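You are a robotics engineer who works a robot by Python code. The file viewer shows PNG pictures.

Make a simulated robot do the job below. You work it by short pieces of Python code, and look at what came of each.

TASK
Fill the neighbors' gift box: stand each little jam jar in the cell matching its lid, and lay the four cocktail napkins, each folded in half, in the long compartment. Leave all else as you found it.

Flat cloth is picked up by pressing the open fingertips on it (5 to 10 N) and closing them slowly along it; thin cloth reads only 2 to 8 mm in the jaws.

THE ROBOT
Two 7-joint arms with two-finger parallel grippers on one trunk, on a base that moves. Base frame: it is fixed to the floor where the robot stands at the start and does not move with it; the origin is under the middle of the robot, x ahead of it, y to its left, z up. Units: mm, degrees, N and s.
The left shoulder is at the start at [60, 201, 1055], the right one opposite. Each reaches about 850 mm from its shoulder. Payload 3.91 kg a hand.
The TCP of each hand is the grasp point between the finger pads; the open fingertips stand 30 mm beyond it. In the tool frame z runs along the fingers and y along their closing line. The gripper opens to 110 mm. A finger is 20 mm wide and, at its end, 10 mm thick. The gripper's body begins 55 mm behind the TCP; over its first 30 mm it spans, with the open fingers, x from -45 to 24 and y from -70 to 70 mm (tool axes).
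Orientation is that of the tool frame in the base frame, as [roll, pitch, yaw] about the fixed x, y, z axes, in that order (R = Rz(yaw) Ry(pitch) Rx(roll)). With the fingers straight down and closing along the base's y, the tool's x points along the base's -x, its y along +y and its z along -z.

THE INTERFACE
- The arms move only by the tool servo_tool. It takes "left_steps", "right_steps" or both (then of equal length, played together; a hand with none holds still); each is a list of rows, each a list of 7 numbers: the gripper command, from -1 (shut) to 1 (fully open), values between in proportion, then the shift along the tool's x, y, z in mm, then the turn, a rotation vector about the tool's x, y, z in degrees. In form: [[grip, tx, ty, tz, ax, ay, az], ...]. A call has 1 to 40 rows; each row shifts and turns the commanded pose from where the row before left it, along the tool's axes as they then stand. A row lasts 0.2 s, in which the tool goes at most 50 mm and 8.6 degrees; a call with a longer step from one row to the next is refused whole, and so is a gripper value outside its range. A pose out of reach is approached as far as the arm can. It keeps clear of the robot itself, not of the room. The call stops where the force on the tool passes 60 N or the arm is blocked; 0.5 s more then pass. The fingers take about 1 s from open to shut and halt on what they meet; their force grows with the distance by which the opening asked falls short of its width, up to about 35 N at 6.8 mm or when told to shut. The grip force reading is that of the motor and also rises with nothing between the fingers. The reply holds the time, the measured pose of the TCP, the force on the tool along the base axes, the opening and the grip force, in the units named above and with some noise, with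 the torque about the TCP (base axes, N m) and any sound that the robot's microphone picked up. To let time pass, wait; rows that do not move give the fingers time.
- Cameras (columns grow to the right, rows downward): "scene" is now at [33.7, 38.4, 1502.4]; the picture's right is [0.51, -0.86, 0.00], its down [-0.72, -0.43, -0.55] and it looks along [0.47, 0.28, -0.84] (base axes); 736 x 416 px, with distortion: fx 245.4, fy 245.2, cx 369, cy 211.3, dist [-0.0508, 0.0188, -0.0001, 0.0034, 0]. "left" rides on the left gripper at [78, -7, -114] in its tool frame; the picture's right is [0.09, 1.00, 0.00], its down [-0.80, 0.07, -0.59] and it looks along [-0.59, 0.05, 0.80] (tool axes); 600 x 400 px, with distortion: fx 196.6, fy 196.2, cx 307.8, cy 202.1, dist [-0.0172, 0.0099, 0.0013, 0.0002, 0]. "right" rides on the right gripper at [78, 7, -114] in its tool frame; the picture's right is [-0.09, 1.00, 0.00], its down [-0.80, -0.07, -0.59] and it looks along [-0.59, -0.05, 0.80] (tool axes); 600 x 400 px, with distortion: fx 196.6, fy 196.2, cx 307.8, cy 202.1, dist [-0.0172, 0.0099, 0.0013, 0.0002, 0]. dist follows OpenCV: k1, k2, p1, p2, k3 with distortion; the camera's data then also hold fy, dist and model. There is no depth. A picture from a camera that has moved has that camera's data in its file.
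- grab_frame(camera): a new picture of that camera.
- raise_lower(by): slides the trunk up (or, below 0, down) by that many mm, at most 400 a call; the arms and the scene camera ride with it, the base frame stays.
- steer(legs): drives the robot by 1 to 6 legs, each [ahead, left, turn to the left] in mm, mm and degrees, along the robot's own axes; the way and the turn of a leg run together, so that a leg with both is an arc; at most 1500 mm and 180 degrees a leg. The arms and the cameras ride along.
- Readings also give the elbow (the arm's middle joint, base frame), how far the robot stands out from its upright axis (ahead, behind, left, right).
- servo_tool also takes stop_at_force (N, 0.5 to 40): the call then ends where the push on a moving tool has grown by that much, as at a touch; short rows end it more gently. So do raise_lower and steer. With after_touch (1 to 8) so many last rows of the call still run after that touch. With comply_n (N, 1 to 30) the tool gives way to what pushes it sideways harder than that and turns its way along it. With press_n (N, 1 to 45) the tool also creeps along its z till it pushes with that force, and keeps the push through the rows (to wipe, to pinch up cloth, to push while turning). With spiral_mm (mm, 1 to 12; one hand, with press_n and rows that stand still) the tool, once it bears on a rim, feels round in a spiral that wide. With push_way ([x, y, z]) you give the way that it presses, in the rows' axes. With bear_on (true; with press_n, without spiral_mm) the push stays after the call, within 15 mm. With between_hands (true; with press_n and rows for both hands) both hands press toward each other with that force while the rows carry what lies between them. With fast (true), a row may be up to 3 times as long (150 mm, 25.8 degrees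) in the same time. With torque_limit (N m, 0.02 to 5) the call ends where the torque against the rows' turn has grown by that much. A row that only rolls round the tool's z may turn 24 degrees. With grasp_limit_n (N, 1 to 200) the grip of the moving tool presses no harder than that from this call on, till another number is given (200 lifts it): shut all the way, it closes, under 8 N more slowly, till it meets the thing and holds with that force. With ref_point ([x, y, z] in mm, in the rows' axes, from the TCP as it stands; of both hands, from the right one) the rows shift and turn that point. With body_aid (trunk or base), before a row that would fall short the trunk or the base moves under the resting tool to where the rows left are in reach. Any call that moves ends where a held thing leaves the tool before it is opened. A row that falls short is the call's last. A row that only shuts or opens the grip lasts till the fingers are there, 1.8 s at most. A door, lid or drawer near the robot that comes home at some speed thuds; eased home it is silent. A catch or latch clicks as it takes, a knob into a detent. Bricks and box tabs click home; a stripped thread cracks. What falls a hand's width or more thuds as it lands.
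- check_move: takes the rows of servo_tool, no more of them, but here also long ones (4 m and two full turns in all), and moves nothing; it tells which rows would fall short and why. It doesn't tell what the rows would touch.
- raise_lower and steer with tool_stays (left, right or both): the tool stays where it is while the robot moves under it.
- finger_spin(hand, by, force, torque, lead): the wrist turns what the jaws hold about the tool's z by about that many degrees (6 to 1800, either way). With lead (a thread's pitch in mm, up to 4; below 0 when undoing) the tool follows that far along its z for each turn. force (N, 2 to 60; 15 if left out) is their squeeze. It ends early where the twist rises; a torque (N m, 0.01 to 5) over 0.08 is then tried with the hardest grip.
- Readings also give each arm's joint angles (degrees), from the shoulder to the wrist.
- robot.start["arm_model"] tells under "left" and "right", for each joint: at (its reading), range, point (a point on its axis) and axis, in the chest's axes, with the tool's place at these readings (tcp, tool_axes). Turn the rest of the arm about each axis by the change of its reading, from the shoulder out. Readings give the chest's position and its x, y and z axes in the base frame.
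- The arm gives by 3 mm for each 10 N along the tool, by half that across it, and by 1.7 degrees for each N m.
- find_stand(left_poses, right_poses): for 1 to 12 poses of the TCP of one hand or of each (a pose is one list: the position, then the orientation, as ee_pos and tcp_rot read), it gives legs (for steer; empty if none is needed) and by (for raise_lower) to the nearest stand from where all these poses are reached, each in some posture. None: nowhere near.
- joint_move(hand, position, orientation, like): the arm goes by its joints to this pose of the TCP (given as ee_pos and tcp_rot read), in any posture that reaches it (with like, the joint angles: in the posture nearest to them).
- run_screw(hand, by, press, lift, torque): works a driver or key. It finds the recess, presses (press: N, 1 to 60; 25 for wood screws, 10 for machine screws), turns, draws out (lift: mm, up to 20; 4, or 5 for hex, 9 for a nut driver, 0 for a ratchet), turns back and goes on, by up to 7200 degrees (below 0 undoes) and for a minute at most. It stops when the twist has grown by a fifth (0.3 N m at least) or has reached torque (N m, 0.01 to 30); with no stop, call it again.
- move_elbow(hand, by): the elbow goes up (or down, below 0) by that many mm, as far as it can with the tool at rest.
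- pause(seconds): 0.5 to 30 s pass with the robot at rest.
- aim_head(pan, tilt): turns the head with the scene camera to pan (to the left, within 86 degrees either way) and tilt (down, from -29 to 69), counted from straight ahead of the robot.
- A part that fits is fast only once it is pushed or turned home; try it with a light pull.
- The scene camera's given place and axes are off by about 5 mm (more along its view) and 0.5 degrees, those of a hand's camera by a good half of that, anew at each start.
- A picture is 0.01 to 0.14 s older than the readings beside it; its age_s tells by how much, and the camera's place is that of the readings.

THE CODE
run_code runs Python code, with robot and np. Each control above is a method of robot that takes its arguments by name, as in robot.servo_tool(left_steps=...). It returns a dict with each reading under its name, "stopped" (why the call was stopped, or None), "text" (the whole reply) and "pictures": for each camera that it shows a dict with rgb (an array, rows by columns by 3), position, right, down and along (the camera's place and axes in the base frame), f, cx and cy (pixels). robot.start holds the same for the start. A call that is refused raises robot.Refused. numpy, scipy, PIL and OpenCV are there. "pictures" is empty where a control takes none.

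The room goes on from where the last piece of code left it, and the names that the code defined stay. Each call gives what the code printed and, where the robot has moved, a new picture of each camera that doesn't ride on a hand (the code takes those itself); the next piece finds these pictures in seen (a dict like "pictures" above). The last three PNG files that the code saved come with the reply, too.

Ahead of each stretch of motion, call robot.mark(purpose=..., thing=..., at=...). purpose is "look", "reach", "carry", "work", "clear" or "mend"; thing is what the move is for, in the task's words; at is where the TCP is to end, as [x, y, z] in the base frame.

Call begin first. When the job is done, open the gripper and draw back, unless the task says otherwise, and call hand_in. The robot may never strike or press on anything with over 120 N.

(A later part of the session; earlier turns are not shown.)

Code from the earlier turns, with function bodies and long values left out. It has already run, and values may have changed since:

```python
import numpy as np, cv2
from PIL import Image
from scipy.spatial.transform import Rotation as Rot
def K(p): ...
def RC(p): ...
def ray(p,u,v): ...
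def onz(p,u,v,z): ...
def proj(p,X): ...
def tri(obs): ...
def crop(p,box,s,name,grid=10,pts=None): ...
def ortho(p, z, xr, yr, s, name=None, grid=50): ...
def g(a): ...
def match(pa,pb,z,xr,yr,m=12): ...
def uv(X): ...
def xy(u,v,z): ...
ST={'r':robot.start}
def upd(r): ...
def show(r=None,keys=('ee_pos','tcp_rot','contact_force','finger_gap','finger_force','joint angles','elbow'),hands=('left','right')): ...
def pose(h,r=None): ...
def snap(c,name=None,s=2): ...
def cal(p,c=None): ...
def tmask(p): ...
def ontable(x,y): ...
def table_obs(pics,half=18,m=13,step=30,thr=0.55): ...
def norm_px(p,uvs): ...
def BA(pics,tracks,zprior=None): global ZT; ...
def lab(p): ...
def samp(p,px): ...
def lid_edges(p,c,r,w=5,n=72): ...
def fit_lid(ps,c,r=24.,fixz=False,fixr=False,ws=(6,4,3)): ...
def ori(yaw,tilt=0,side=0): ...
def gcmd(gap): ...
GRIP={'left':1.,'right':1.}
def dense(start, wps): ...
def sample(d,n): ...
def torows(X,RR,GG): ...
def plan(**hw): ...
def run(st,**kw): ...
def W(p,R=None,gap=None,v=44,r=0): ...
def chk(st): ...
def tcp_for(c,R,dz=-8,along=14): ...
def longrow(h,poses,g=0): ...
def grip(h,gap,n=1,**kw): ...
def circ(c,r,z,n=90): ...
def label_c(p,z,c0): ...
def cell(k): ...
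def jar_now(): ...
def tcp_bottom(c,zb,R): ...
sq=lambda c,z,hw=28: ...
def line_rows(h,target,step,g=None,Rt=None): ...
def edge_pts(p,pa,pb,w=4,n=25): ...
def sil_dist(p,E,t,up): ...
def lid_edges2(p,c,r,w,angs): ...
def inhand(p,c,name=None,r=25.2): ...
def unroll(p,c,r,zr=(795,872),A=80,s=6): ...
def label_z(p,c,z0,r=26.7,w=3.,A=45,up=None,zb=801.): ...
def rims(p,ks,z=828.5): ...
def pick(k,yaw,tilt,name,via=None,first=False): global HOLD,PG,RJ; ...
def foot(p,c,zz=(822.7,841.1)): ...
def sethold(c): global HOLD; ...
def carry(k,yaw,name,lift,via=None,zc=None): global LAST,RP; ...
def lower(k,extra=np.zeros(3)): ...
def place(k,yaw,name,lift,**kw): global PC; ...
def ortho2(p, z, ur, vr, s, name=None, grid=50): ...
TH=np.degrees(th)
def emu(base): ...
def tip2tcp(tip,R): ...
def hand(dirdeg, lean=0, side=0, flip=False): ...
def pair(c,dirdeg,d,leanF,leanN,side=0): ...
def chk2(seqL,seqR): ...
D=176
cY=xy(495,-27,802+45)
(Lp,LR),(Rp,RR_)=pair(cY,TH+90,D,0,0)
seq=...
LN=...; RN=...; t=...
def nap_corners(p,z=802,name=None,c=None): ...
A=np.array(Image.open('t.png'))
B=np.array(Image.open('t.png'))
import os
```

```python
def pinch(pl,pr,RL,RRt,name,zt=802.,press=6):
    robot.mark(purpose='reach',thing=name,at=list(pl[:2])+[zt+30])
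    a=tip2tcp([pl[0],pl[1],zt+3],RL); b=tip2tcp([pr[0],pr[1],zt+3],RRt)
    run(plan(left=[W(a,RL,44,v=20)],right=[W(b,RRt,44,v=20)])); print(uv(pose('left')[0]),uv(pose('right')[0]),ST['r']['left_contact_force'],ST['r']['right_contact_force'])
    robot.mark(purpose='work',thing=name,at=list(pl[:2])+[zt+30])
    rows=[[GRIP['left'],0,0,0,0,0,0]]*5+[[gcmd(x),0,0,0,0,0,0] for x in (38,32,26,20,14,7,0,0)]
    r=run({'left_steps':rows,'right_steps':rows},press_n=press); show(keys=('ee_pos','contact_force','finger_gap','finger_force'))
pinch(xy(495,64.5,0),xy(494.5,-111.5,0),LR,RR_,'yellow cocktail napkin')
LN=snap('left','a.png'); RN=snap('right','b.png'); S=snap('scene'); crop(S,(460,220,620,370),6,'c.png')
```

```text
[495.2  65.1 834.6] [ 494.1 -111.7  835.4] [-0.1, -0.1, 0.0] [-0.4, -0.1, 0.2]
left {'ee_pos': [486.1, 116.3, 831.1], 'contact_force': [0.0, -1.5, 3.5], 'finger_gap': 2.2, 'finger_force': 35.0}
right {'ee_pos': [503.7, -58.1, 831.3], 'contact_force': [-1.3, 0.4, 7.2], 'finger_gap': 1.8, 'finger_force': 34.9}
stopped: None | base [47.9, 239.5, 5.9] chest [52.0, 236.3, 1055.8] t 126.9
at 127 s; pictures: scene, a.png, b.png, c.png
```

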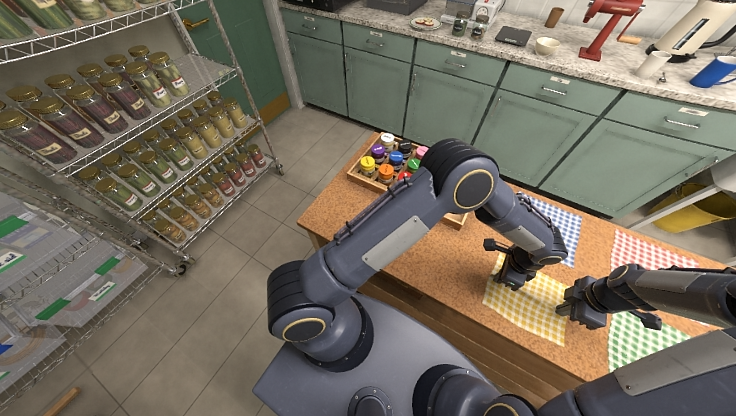

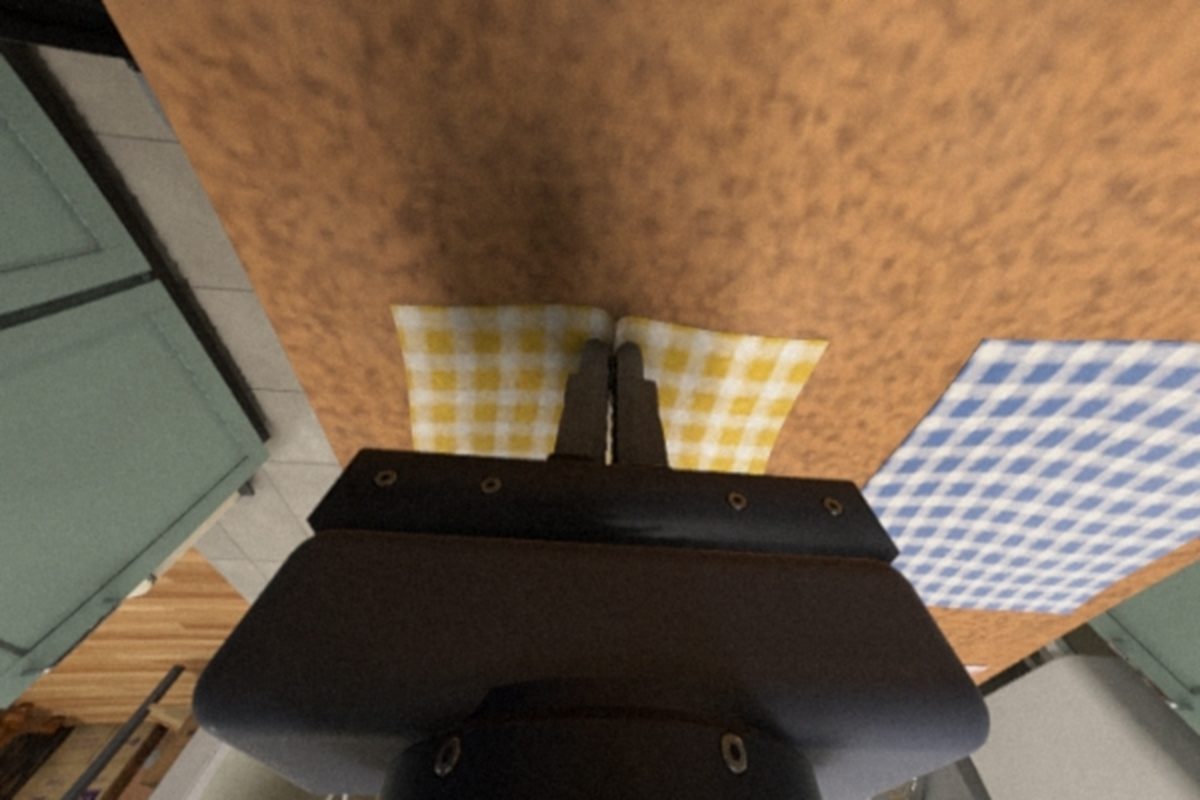

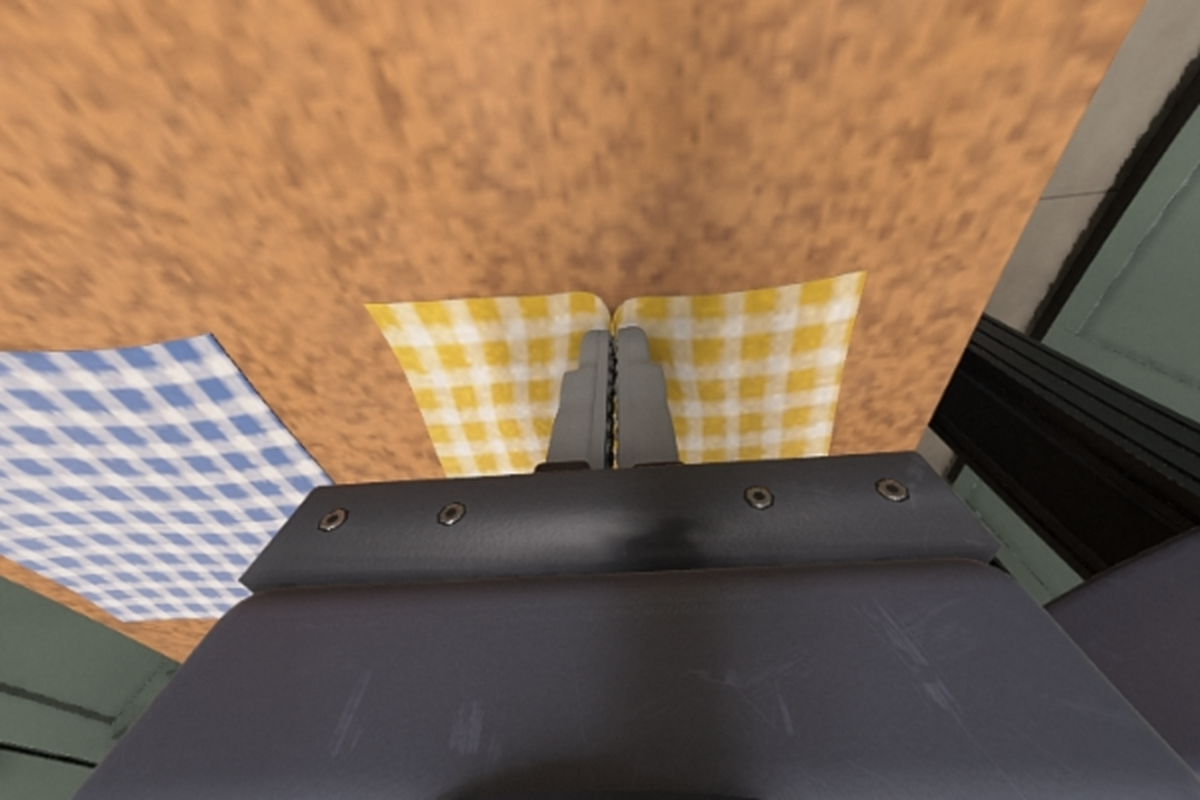

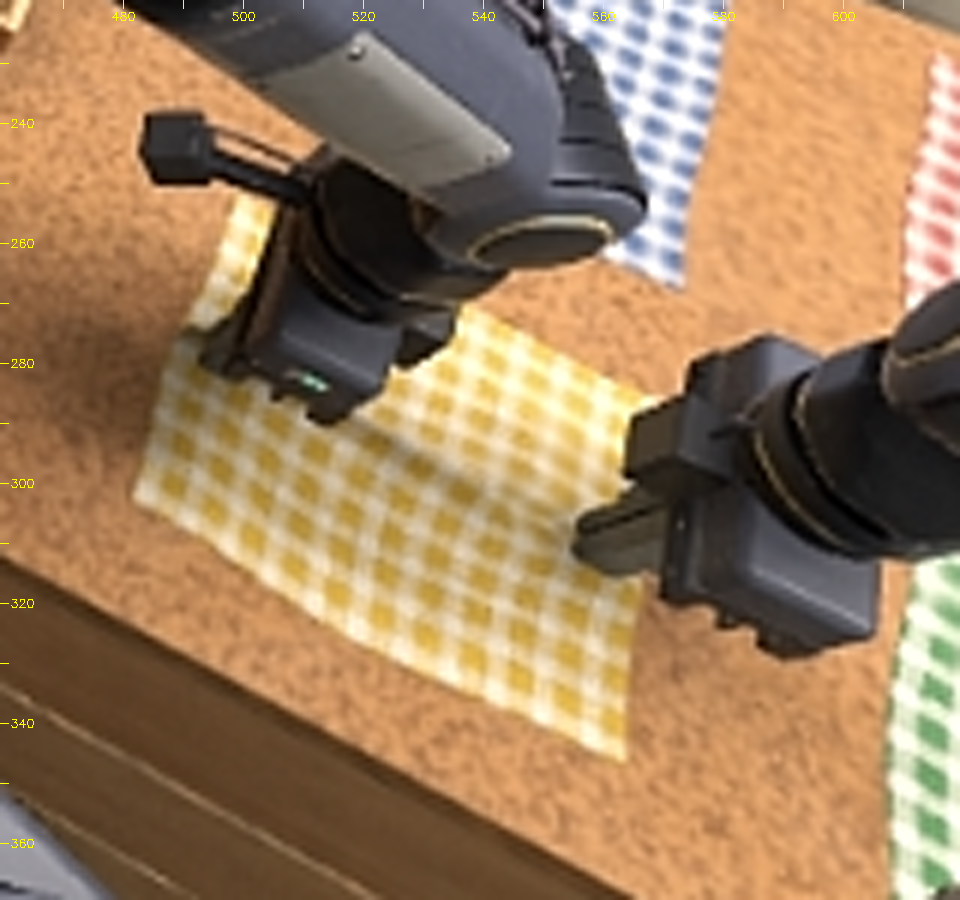

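```python
from scipy.interpolate import PchipInterpolator
def pq(q): return pair(xy(q[0],q[1],q[2]),TH+q[3],q[4],q[5],q[6],q[7])
def pair_now():
    (a,A),(b,B)=pose('left'),pose('right'); ta=a+A.apply([0,0,30]); tb=b+B.apply([0,0,30]); c=uv((ta+tb)/2); d=ta-tb
    ang=np.degrees(np.arctan2(d[1],d[0])); out=[]
    for R in (A,B):
        z=Rot.from_euler('z',-ang,degrees=True).apply(R.apply([0,0,1])); out.append((np.degrees(np.arcsin(z[0])),np.degrees(np.arctan2(z[1],-z[2]))))
    return np.array([c[0],c[1],c[2],ang-TH,np.hypot(d[0],d[1]),out[0][0],out[1][0],(out[0][1]+out[1][1])/2])
def pair_plan(keys,vs,gaps=None,acc=18.):
    Q=np.array([pair_now()]+[np.array(k,float) for k in keys]); n=len(keys)
    L=np.r_[0,np.cumsum(np.maximum(np.linalg.norm(np.diff(Q[:,:3],axis=0),axis=1),1)**.8)]
    s=np.linspace(0,L[-1],160*n+1); QQ=PchipInterpolator(L,Q)(s); PP=[pq(q) for q in QQ]; out={}; ds=0; tr={}
    fade=np.clip(1-s/L[1],0,1)
    for i,h in enumerate(('left','right')):
        X=np.array([p[i][0] for p in PP]); R=Rot.concatenate([p[i][1] for p in PP]); p0,R0=pose(h)
        X=X+np.outer(fade,p0-X[0]); R=Rot.from_rotvec(np.outer(fade,(R0*R[0].inv()).as_rotvec()))*R; tr[h]=(X,R)
        ds=np.maximum(ds,np.maximum(np.linalg.norm(np.diff(X,axis=0),axis=1),np.degrees((R[:-1].inv()*R[1:]).magnitude())*44/7.5))
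    ds=ds+1e-6; v=np.array([vs[min(n-1,np.searchsorted(L,x,side='right')-1)] for x in s],float); v[0]=v[-1]=3
    for i in range(len(ds)): v[i+1]=min(v[i+1],np.sqrt(v[i]**2+2*acc*ds[i]))
    for i in range(len(ds)-1,-1,-1): v[i]=min(v[i],np.sqrt(v[i+1]**2+2*acc*ds[i]))
    T=np.r_[0,np.cumsum(ds/(.5*(v[1:]+v[:-1])))]; N=max(1,int(np.ceil(T[-1])))
    for h in tr:
        G=np.full(len(s),GRIP[h]) if gaps is None else np.interp(s,L,[GRIP[h]]+[gcmd(x) for x in gaps])
        out[h+'_steps']=torows(*sample((T,tr[h][0],tr[h][1],G),N))
    return out
def go(st,**kw):
    t=robot.check_move(**{k:v[:40] for k,v in st.items()})['text']
    if 'every row' not in t: print(t); return None
    return run(st,**kw)
q=pair_now(); print(q.round(1))
robot.mark(purpose='work',thing='yellow cocktail napkin',at=list(pose('left')[0]+[0,0,150]))
go(pair_plan([[q[0],q[1],950,90,174,0,0,0]],[24])); show(keys=('ee_pos','contact_force','finger_gap'))
LN=snap('left','a.png'); RN=snap('right','b.png'); S=snap('scene'); crop(S,(460,200,680,380),5,'c.png')
```

```text
[ 4.952e+02 -2.330e+01  8.012e+02  8.970e+01  1.752e+02 -1.000e-01
  1.000e-01  1.000e-01]
left {'ee_pos': [484.2, 116.3, 978.4], 'contact_force': [0.1, -0.6, -0.1], 'finger_gap': 2.2}
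right {'ee_pos': [503.4, -57.5, 978.8], 'contact_force': [-0.6, 0.4, 0.3], 'finger_gap': 1.8}
stopped: None | base [47.9, 239.5, 5.9] chest [52.3, 236.2, 1055.7] t 129.0
at 130 s; pictures: scene, a.png, b.png, c.png
```

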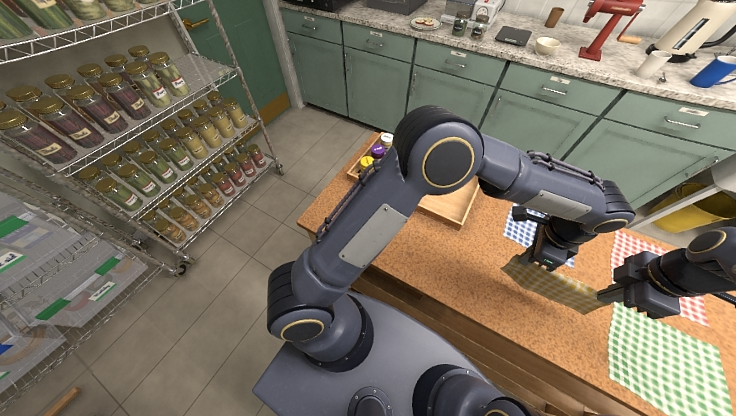

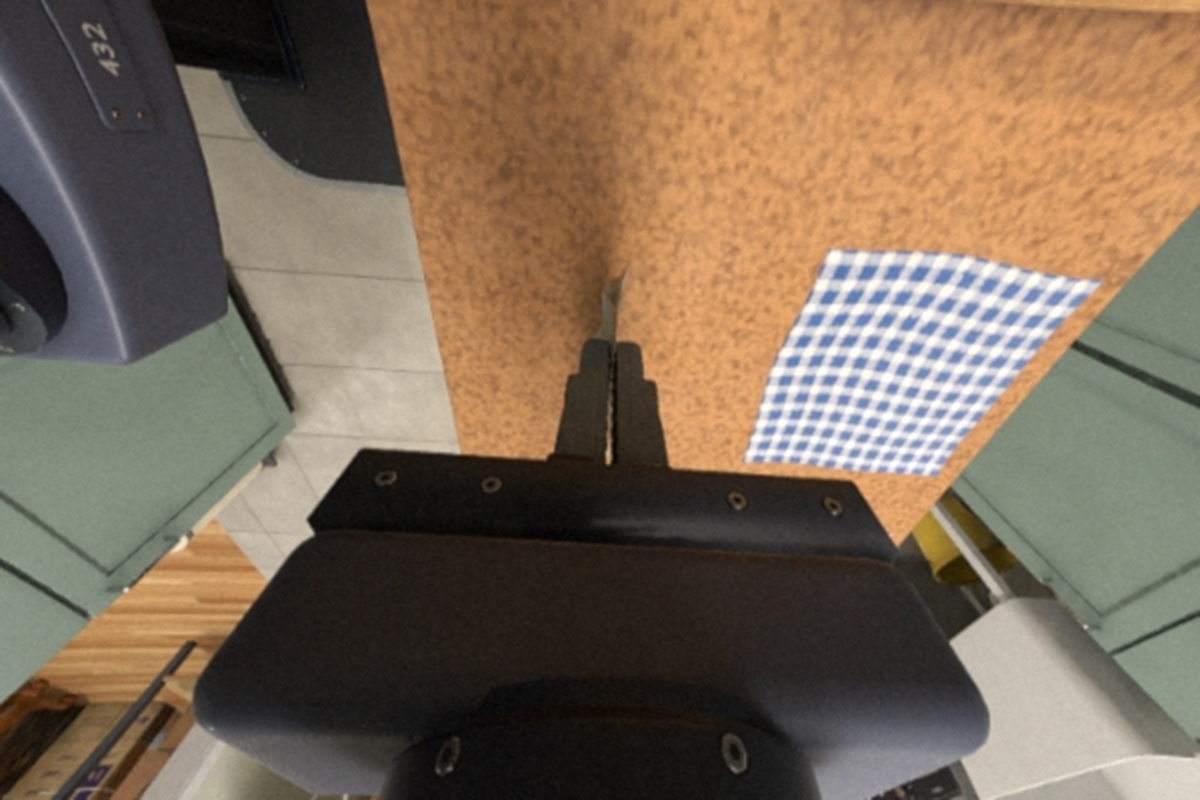

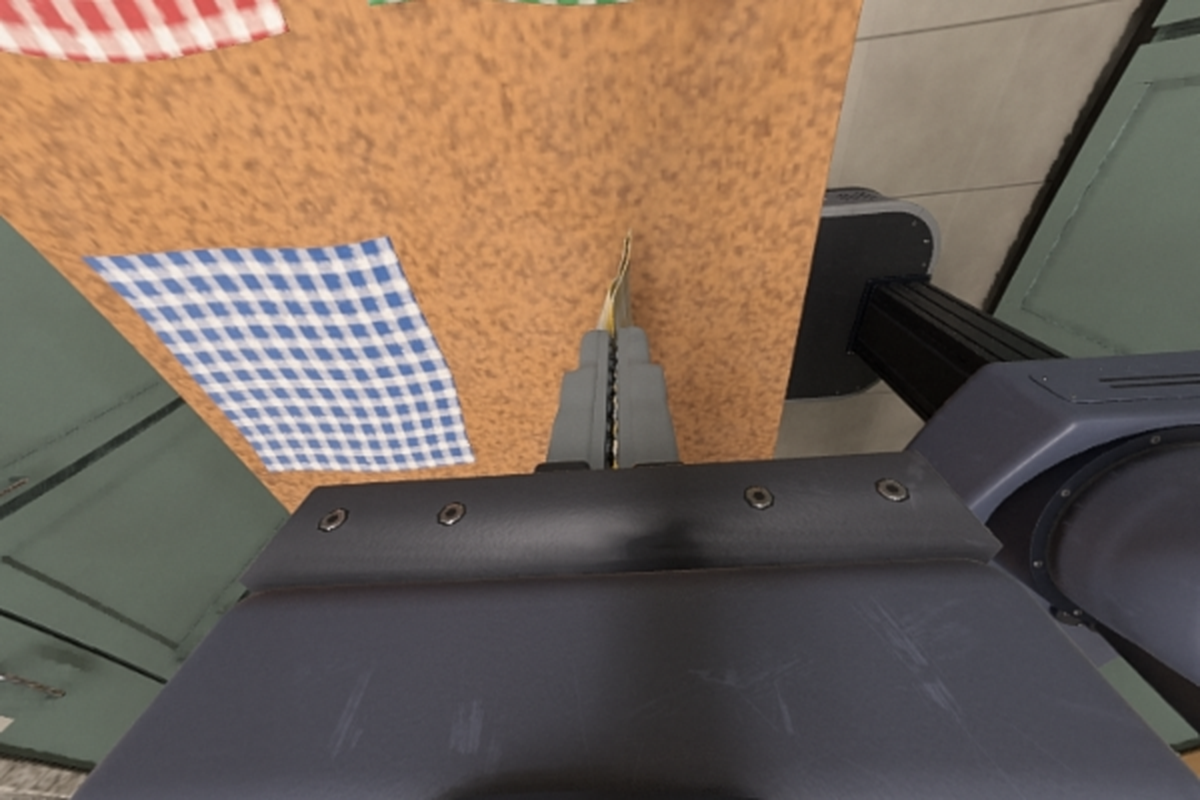

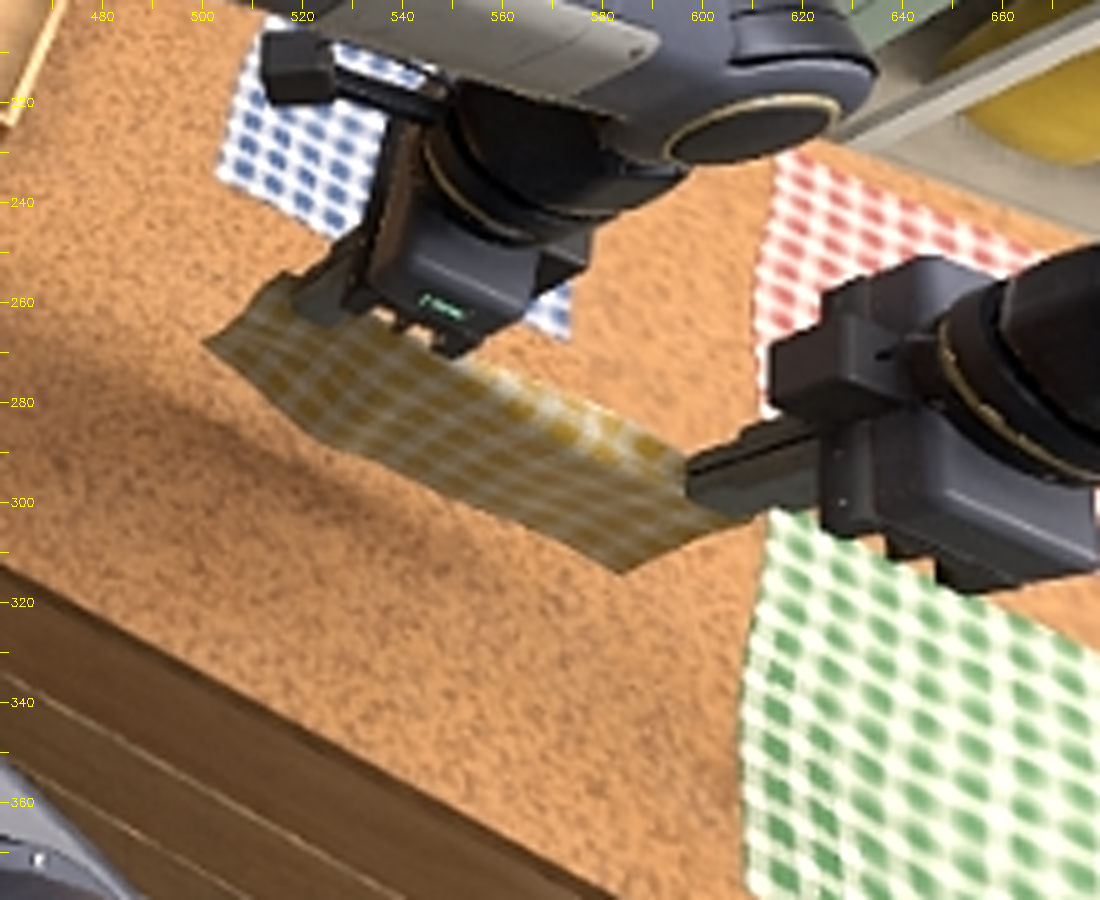

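```python
def lay_keys(ln,u=725,v0=376,zf=809,d=174):
    return [[u,v0-4,zf+96,0.6,d,ln,ln,0],[u,v0-30,zf+66,0.6,d,ln,ln,8],[u,v0-72,zf+26,0.6,d,ln,ln,20],[u,v0-98,zf+7,0.6,d,ln,ln,26]]
def long2(qs): P_=[pq(q) for q in qs]; return chk2([p[0] for p in P_],[p[1] for p in P_])
for ln in (16,19,22,25):
    print(ln,long2([[600,130,958,55,174,8,8,0],[700,310,955,12,174,ln,ln,0],[725,376,935,0.6,174,ln,ln,0]]+lay_keys(ln)+[[725,262,880,0.6,174,ln,ln,20]])[:400])
```

```text
16 left hand would fall short: row 5, 6, 7, 8 (row 5: the arm would meet the other arm; short by 23.0 mm and 4.0 degrees; no clear posture reaches the last pose from here; it does with the base 100.0 mm ahead and 0.0 to the left; it does with the tool turned by [3.0, -28.0, -10.0] degrees about the base axes; with body_aid the robot looks for a place from which the rows are in reach)
right hand would
19 left hand would fall short: row 7, 8 (row 7: the arm would meet the other arm; short by 4.0 mm and 1.0 degrees; another posture of the arm reaches the last pose; with body_aid the robot looks for a place from which the rows are in reach)
right hand would fall short: row 3 (row 3: the arm would meet the other arm; short by 24.0 mm and 3.0 degrees; the last pose is in reach with the trunk moved by -
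22 every row is in reach
25 every row is in reach
at 130 s; pictures: scene
```

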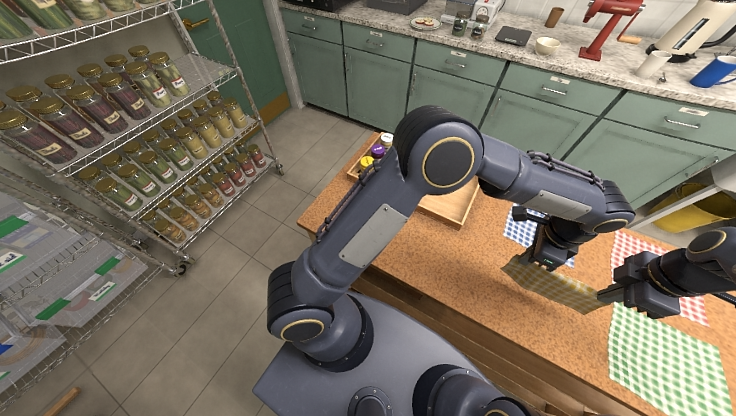

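```python
LN_=26
robot.mark(purpose='carry',thing='yellow cocktail napkin',at=list(pq(lay_keys(LN_)[-1])[0][0]))
st=pair_plan([[600,140,958,52,174,12,12,0],[700,315,955,10,174,LN_,LN_,0],[725,372,932,0.6,174,LN_,LN_,0]],[40,40,24]); print(len(st['left_steps']))
go(st); show(); print(pair_now().round(1))
LN=snap('left','a.png'); RN=snap('right','b.png'); S=snap('scene'); crop(S,(380,100,540,250),6,'c.png')
```

```text
18
left {'ee_pos': [754.5, 455.2, 958.7], 'tcp_rot': [-179.8, -26.1, 6.8], 'contact_force': [-0.1, -0.3, -0.5], 'finger_gap': 2.2, 'finger_force': 35.0, 'joint angles': [-0.4, 59.3, 19.4, 53.7, -50.7, 52.8, -150.3], 'elbow': [372.0, 531.0, 1219.0]}
right {'ee_pos': [583.8, 436.4, 956.8], 'tcp_rot': [-179.7, 26.0, -173.3], 'contact_force': [-0.1, -0.5, -0.5], 'finger_gap': 1.8, 'finger_force': 35.0, 'joint angles': [-64.9, 69.7, -46.1, 69.9, 15.1, 43.6, 31.2], 'elbow': [241.0, 285.0, 1265.0]}
stopped: None | base [47.9, 239.5, 5.9] chest [52.8, 238.5, 1055.9] t 135.0
[7.256e+02 3.728e+02 9.308e+02 3.000e-01 1.718e+02 2.610e+01 2.600e+01
 1.000e-01]
at 136 s; pictures: scene, a.png, b.png, c.png
```

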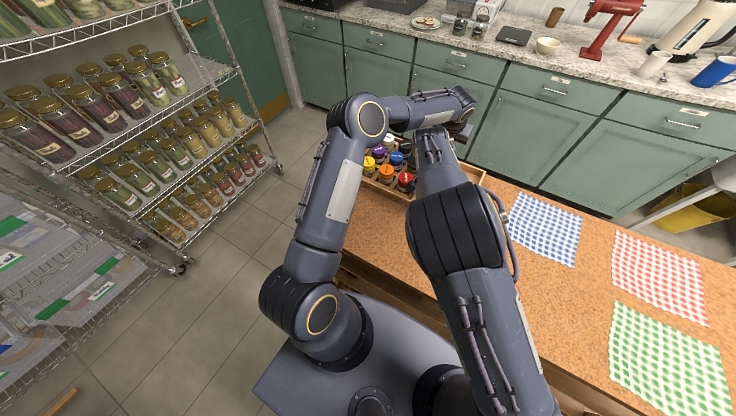

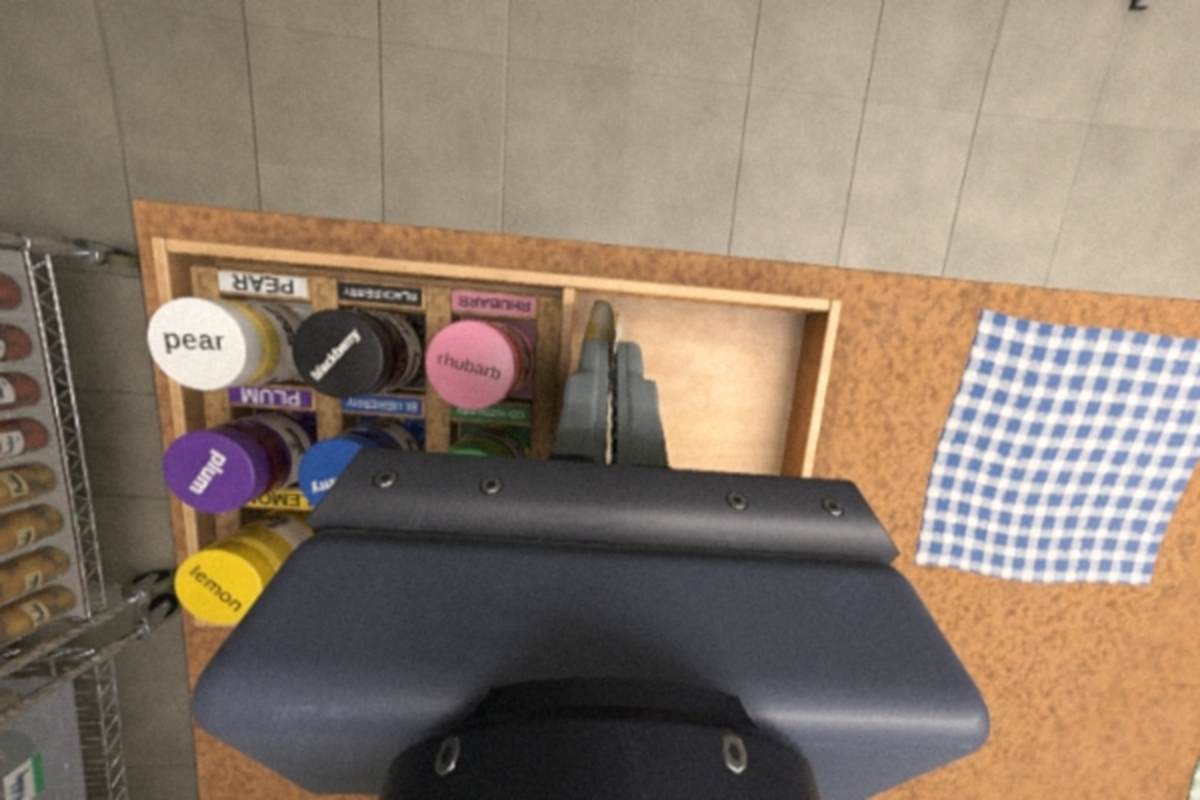

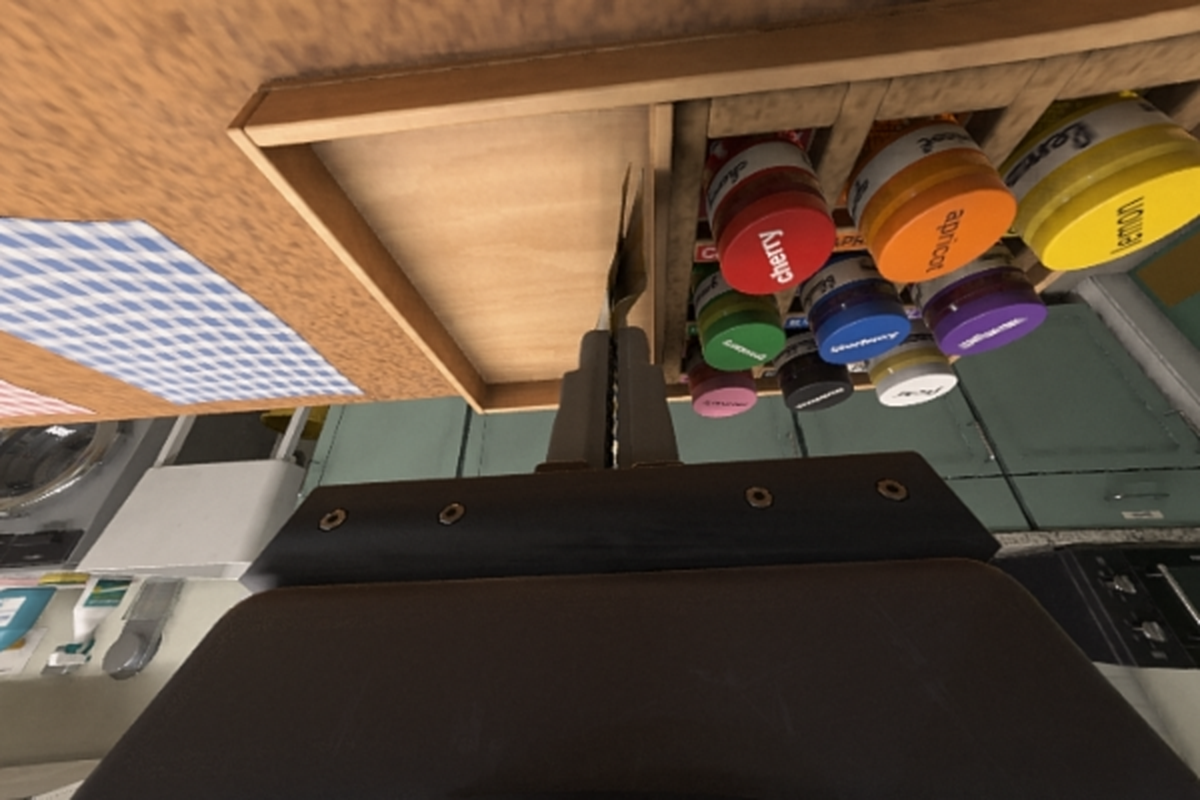

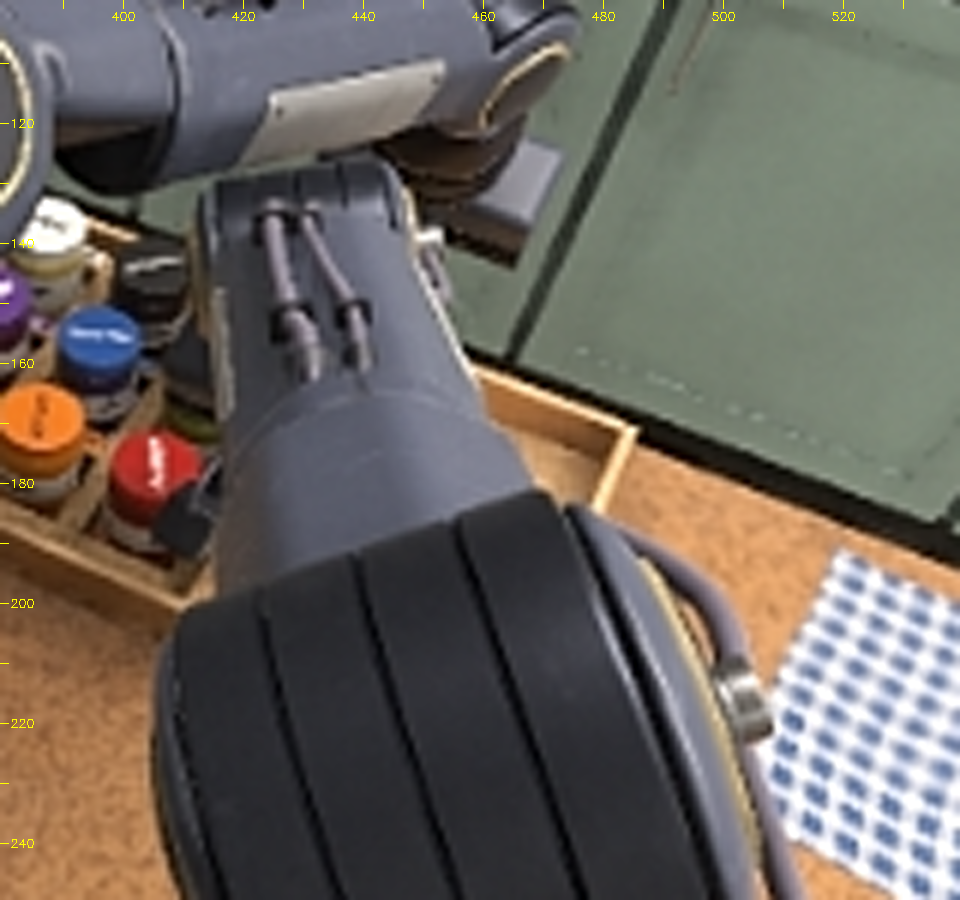

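```python
print('near corner',[uv(onz(cal(RN),315,81,z)) for z in (835,845)],'far',[uv(onz(cal(LN),300,150,z)) for z in (835,845,900)])
def lay_keys(ln,u=725,v0=372,zf=808,d=174):
    return [[u,v0-6,zf+96,0.6,d,ln,ln,2],[u,v0-30,zf+68,0.6,d,ln,ln,10],[u,v0-68,zf+32,0.6,d,ln,ln,21],[u,v0-94,zf+14,0.6,d,ln,ln,26]]
st=pair_plan(lay_keys(LN_),[18,18,18,14]); print(len(st['left_steps']))
go(st); show(keys=('ee_pos','contact_force','finger_gap')); print(pair_now().round(1))
LN=snap('left','a.png'); RN=snap('right','b.png')
```

```text
near corner [array([624.5, 382.5, 835. ]), array([618.5, 382.3, 845. ])] far [array([842.2, 382. , 835. ]), array([841.4, 381.9, 845. ]), array([837.2, 381.6, 900. ])]
11
left {'ee_pos': [766.2, 349.7, 845.9], 'contact_force': [-0.5, 0.3, 0.3], 'finger_gap': 2.2}
right {'ee_pos': [594.1, 328.7, 846.4], 'contact_force': [0.7, 0.1, -0.6], 'finger_gap': 1.8}
stopped: None | base [47.9, 239.5, 5.9] chest [53.3, 237.4, 1055.9] t 139.2
[725.2 277.4 821.9   0.9 173.3  26.1  26.4  25.7]
at 139 s; pictures: scene, a.png, b.png
```

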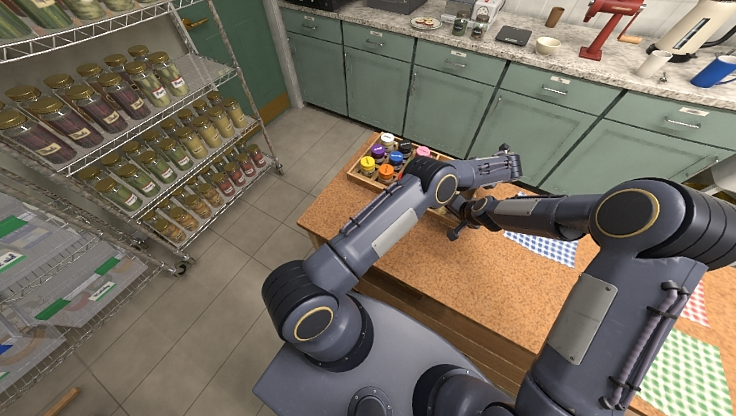

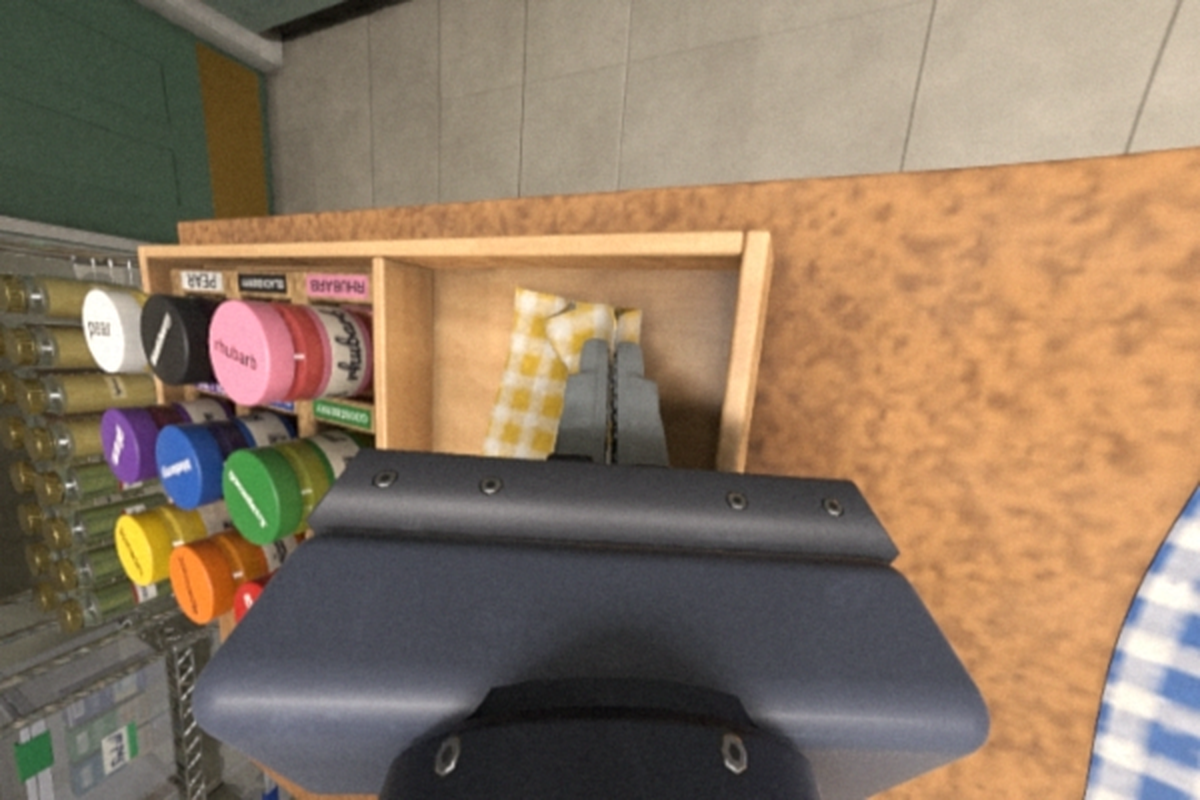

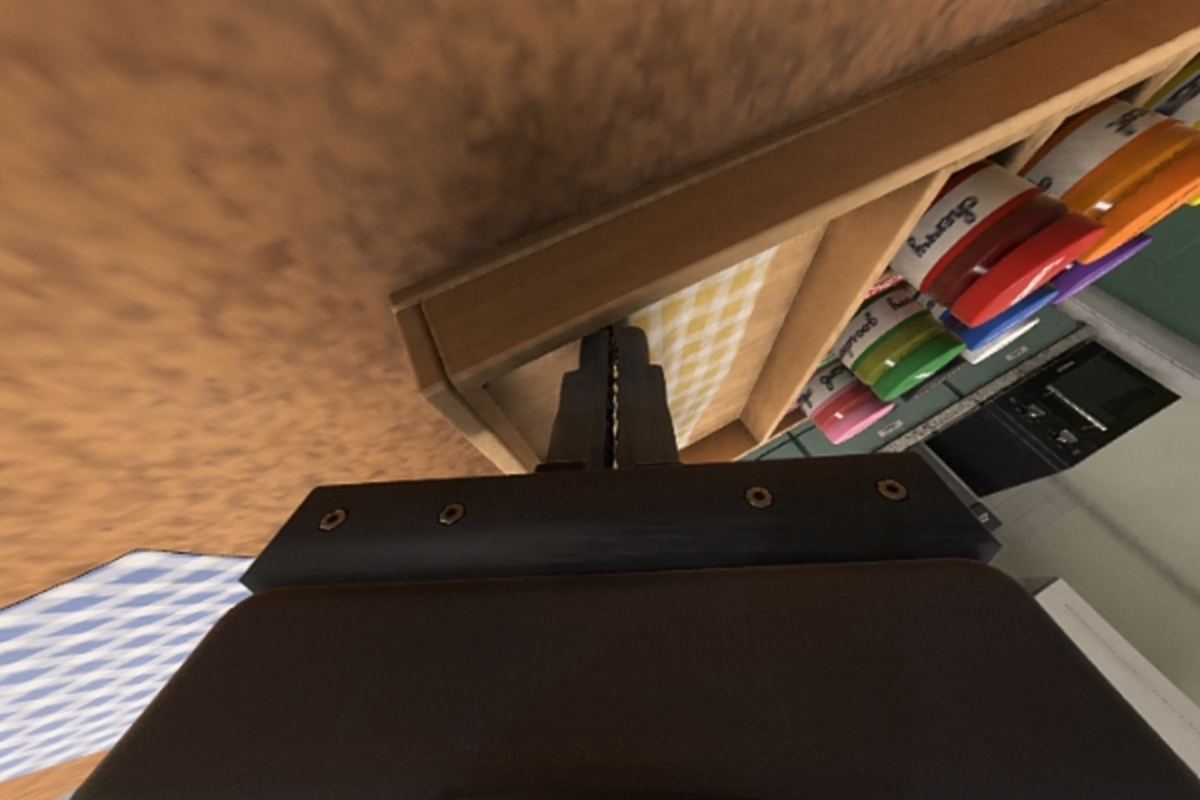

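```python
ortho2(LN,809,(590,880),(200,420),3.2,'a.png',grid=20); ortho2(RN,809,(590,880),(200,420),3.2,'b.png',grid=20)
crop(LN,(220,120,360,240),8,'c.png')
print(uv(pose('left')[0]+pose('left')[1].apply([0,0,30])),uv(pose('right')[0]+pose('right')[1].apply([0,0,30])))
```

```text
[811.9 278.7 821.6] [638.6 276.1 822.2]
at 139 s; pictures: a.png, b.png, c.png
```

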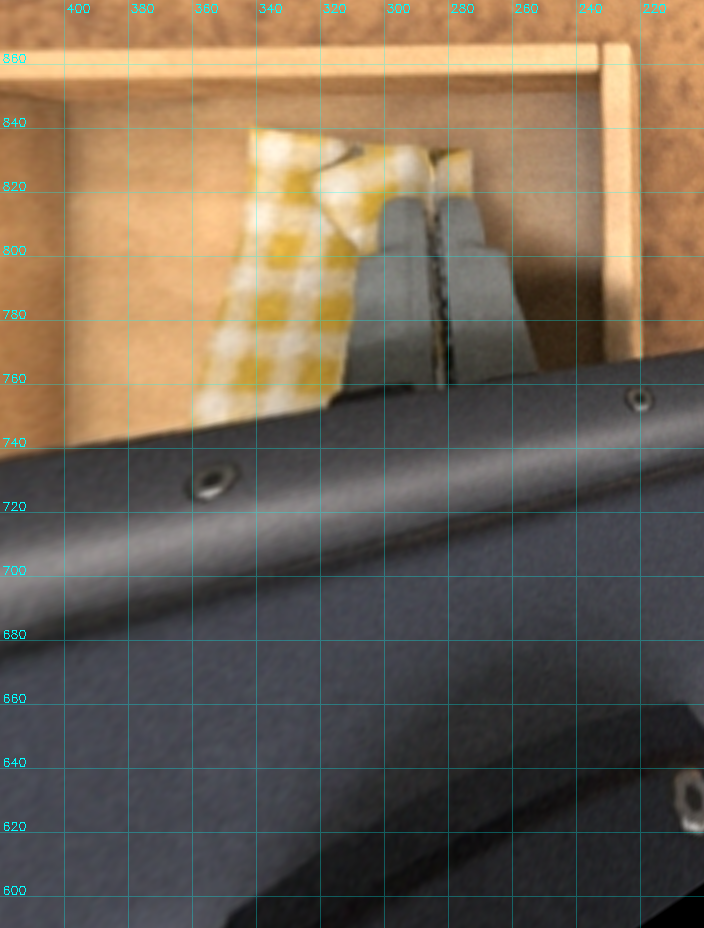

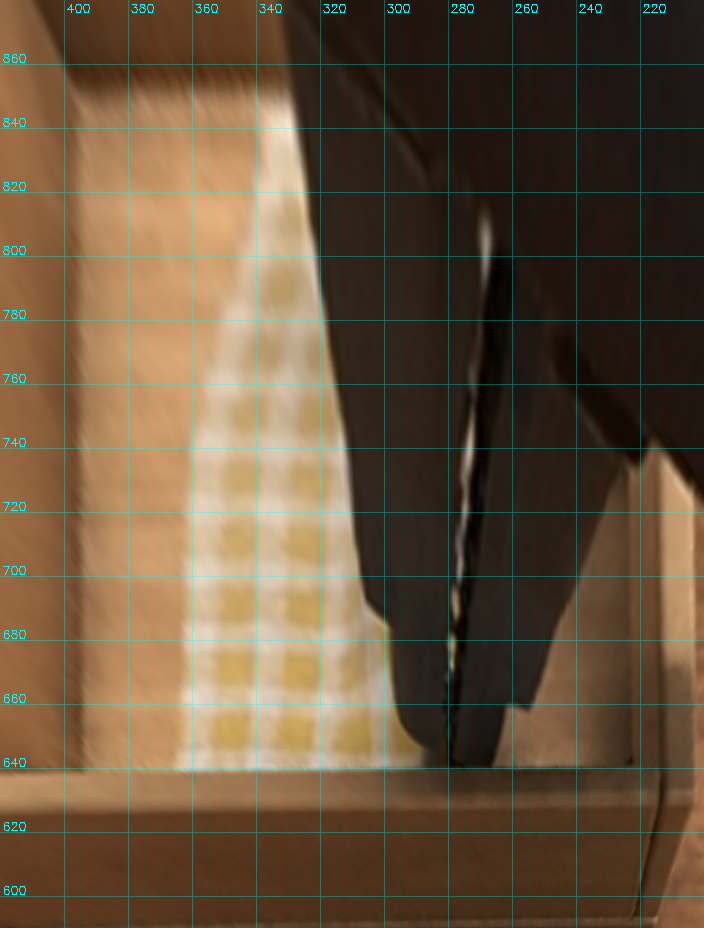

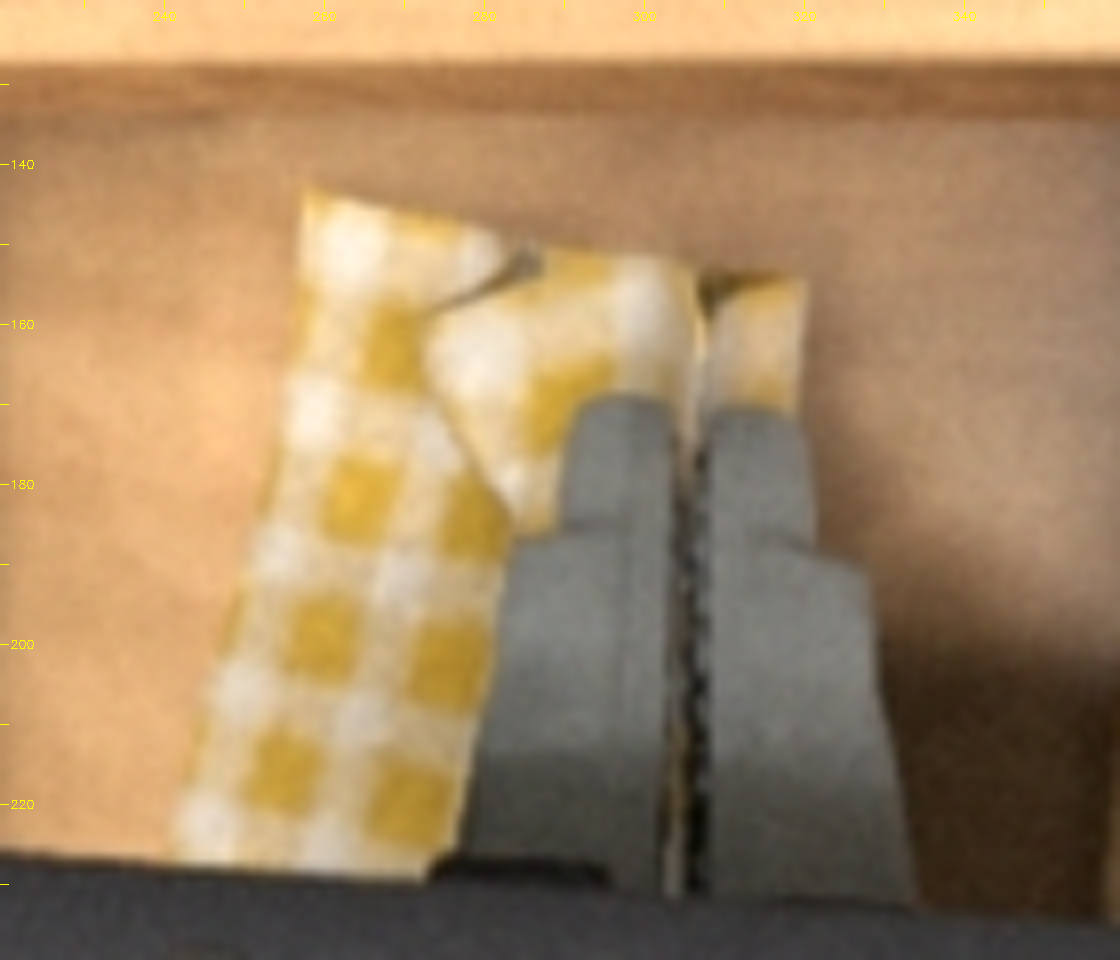

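```python
def release(name,ln=LN_):
    q=pair_now()
    robot.mark(purpose='clear',thing=name,at=list(pq([q[0],q[1]-45,q[2]+90,.6,176,ln,ln,10])[0][0]))
    run({h+'_steps':[[gcmd(20),0,0,0,0,0,0]] for h in('left','right')})
    return go(pair_plan([[q[0]-3,q[1]-18,q[2]+28,.6,176,ln,ln,26],[q[0]-12,q[1]-36,q[2]+95,2,176,ln,ln,8]],[14,30],gaps=[26,44]))
release('yellow cocktail napkin'); show(keys=('ee_pos','contact_force','finger_gap')); print(pair_now().round(1))
LN=snap('left','a.png'); RN=snap('right','b.png')
A=ortho2(LN,810,(590,880),(200,420),3.2,'c.png',grid=20); A=np.array(Image.open('c.png')); ortho2(RN,810,(590,880),(200,420),3.2,'c.png',grid=20); Image.fromarray(np.hstack([A,np.array(Image.open('c.png'))])).save('c.png')
```

```text
left {'ee_pos': [759.2, 322.8, 943.3], 'contact_force': [-0.2, 0.1, -0.2], 'finger_gap': 43.1}
right {'ee_pos': [584.6, 297.2, 943.4], 'contact_force': [0.3, 0.1, -0.7], 'finger_gap': 43.1}
stopped: None | base [47.9, 239.5, 5.9] chest [53.1, 237.6, 1056.2] t 142.2
[713.8 241.5 916.6   2.3 176.4  25.9  26.    7.8]
at 142 s; pictures: scene, a.png, b.png, c.png
```

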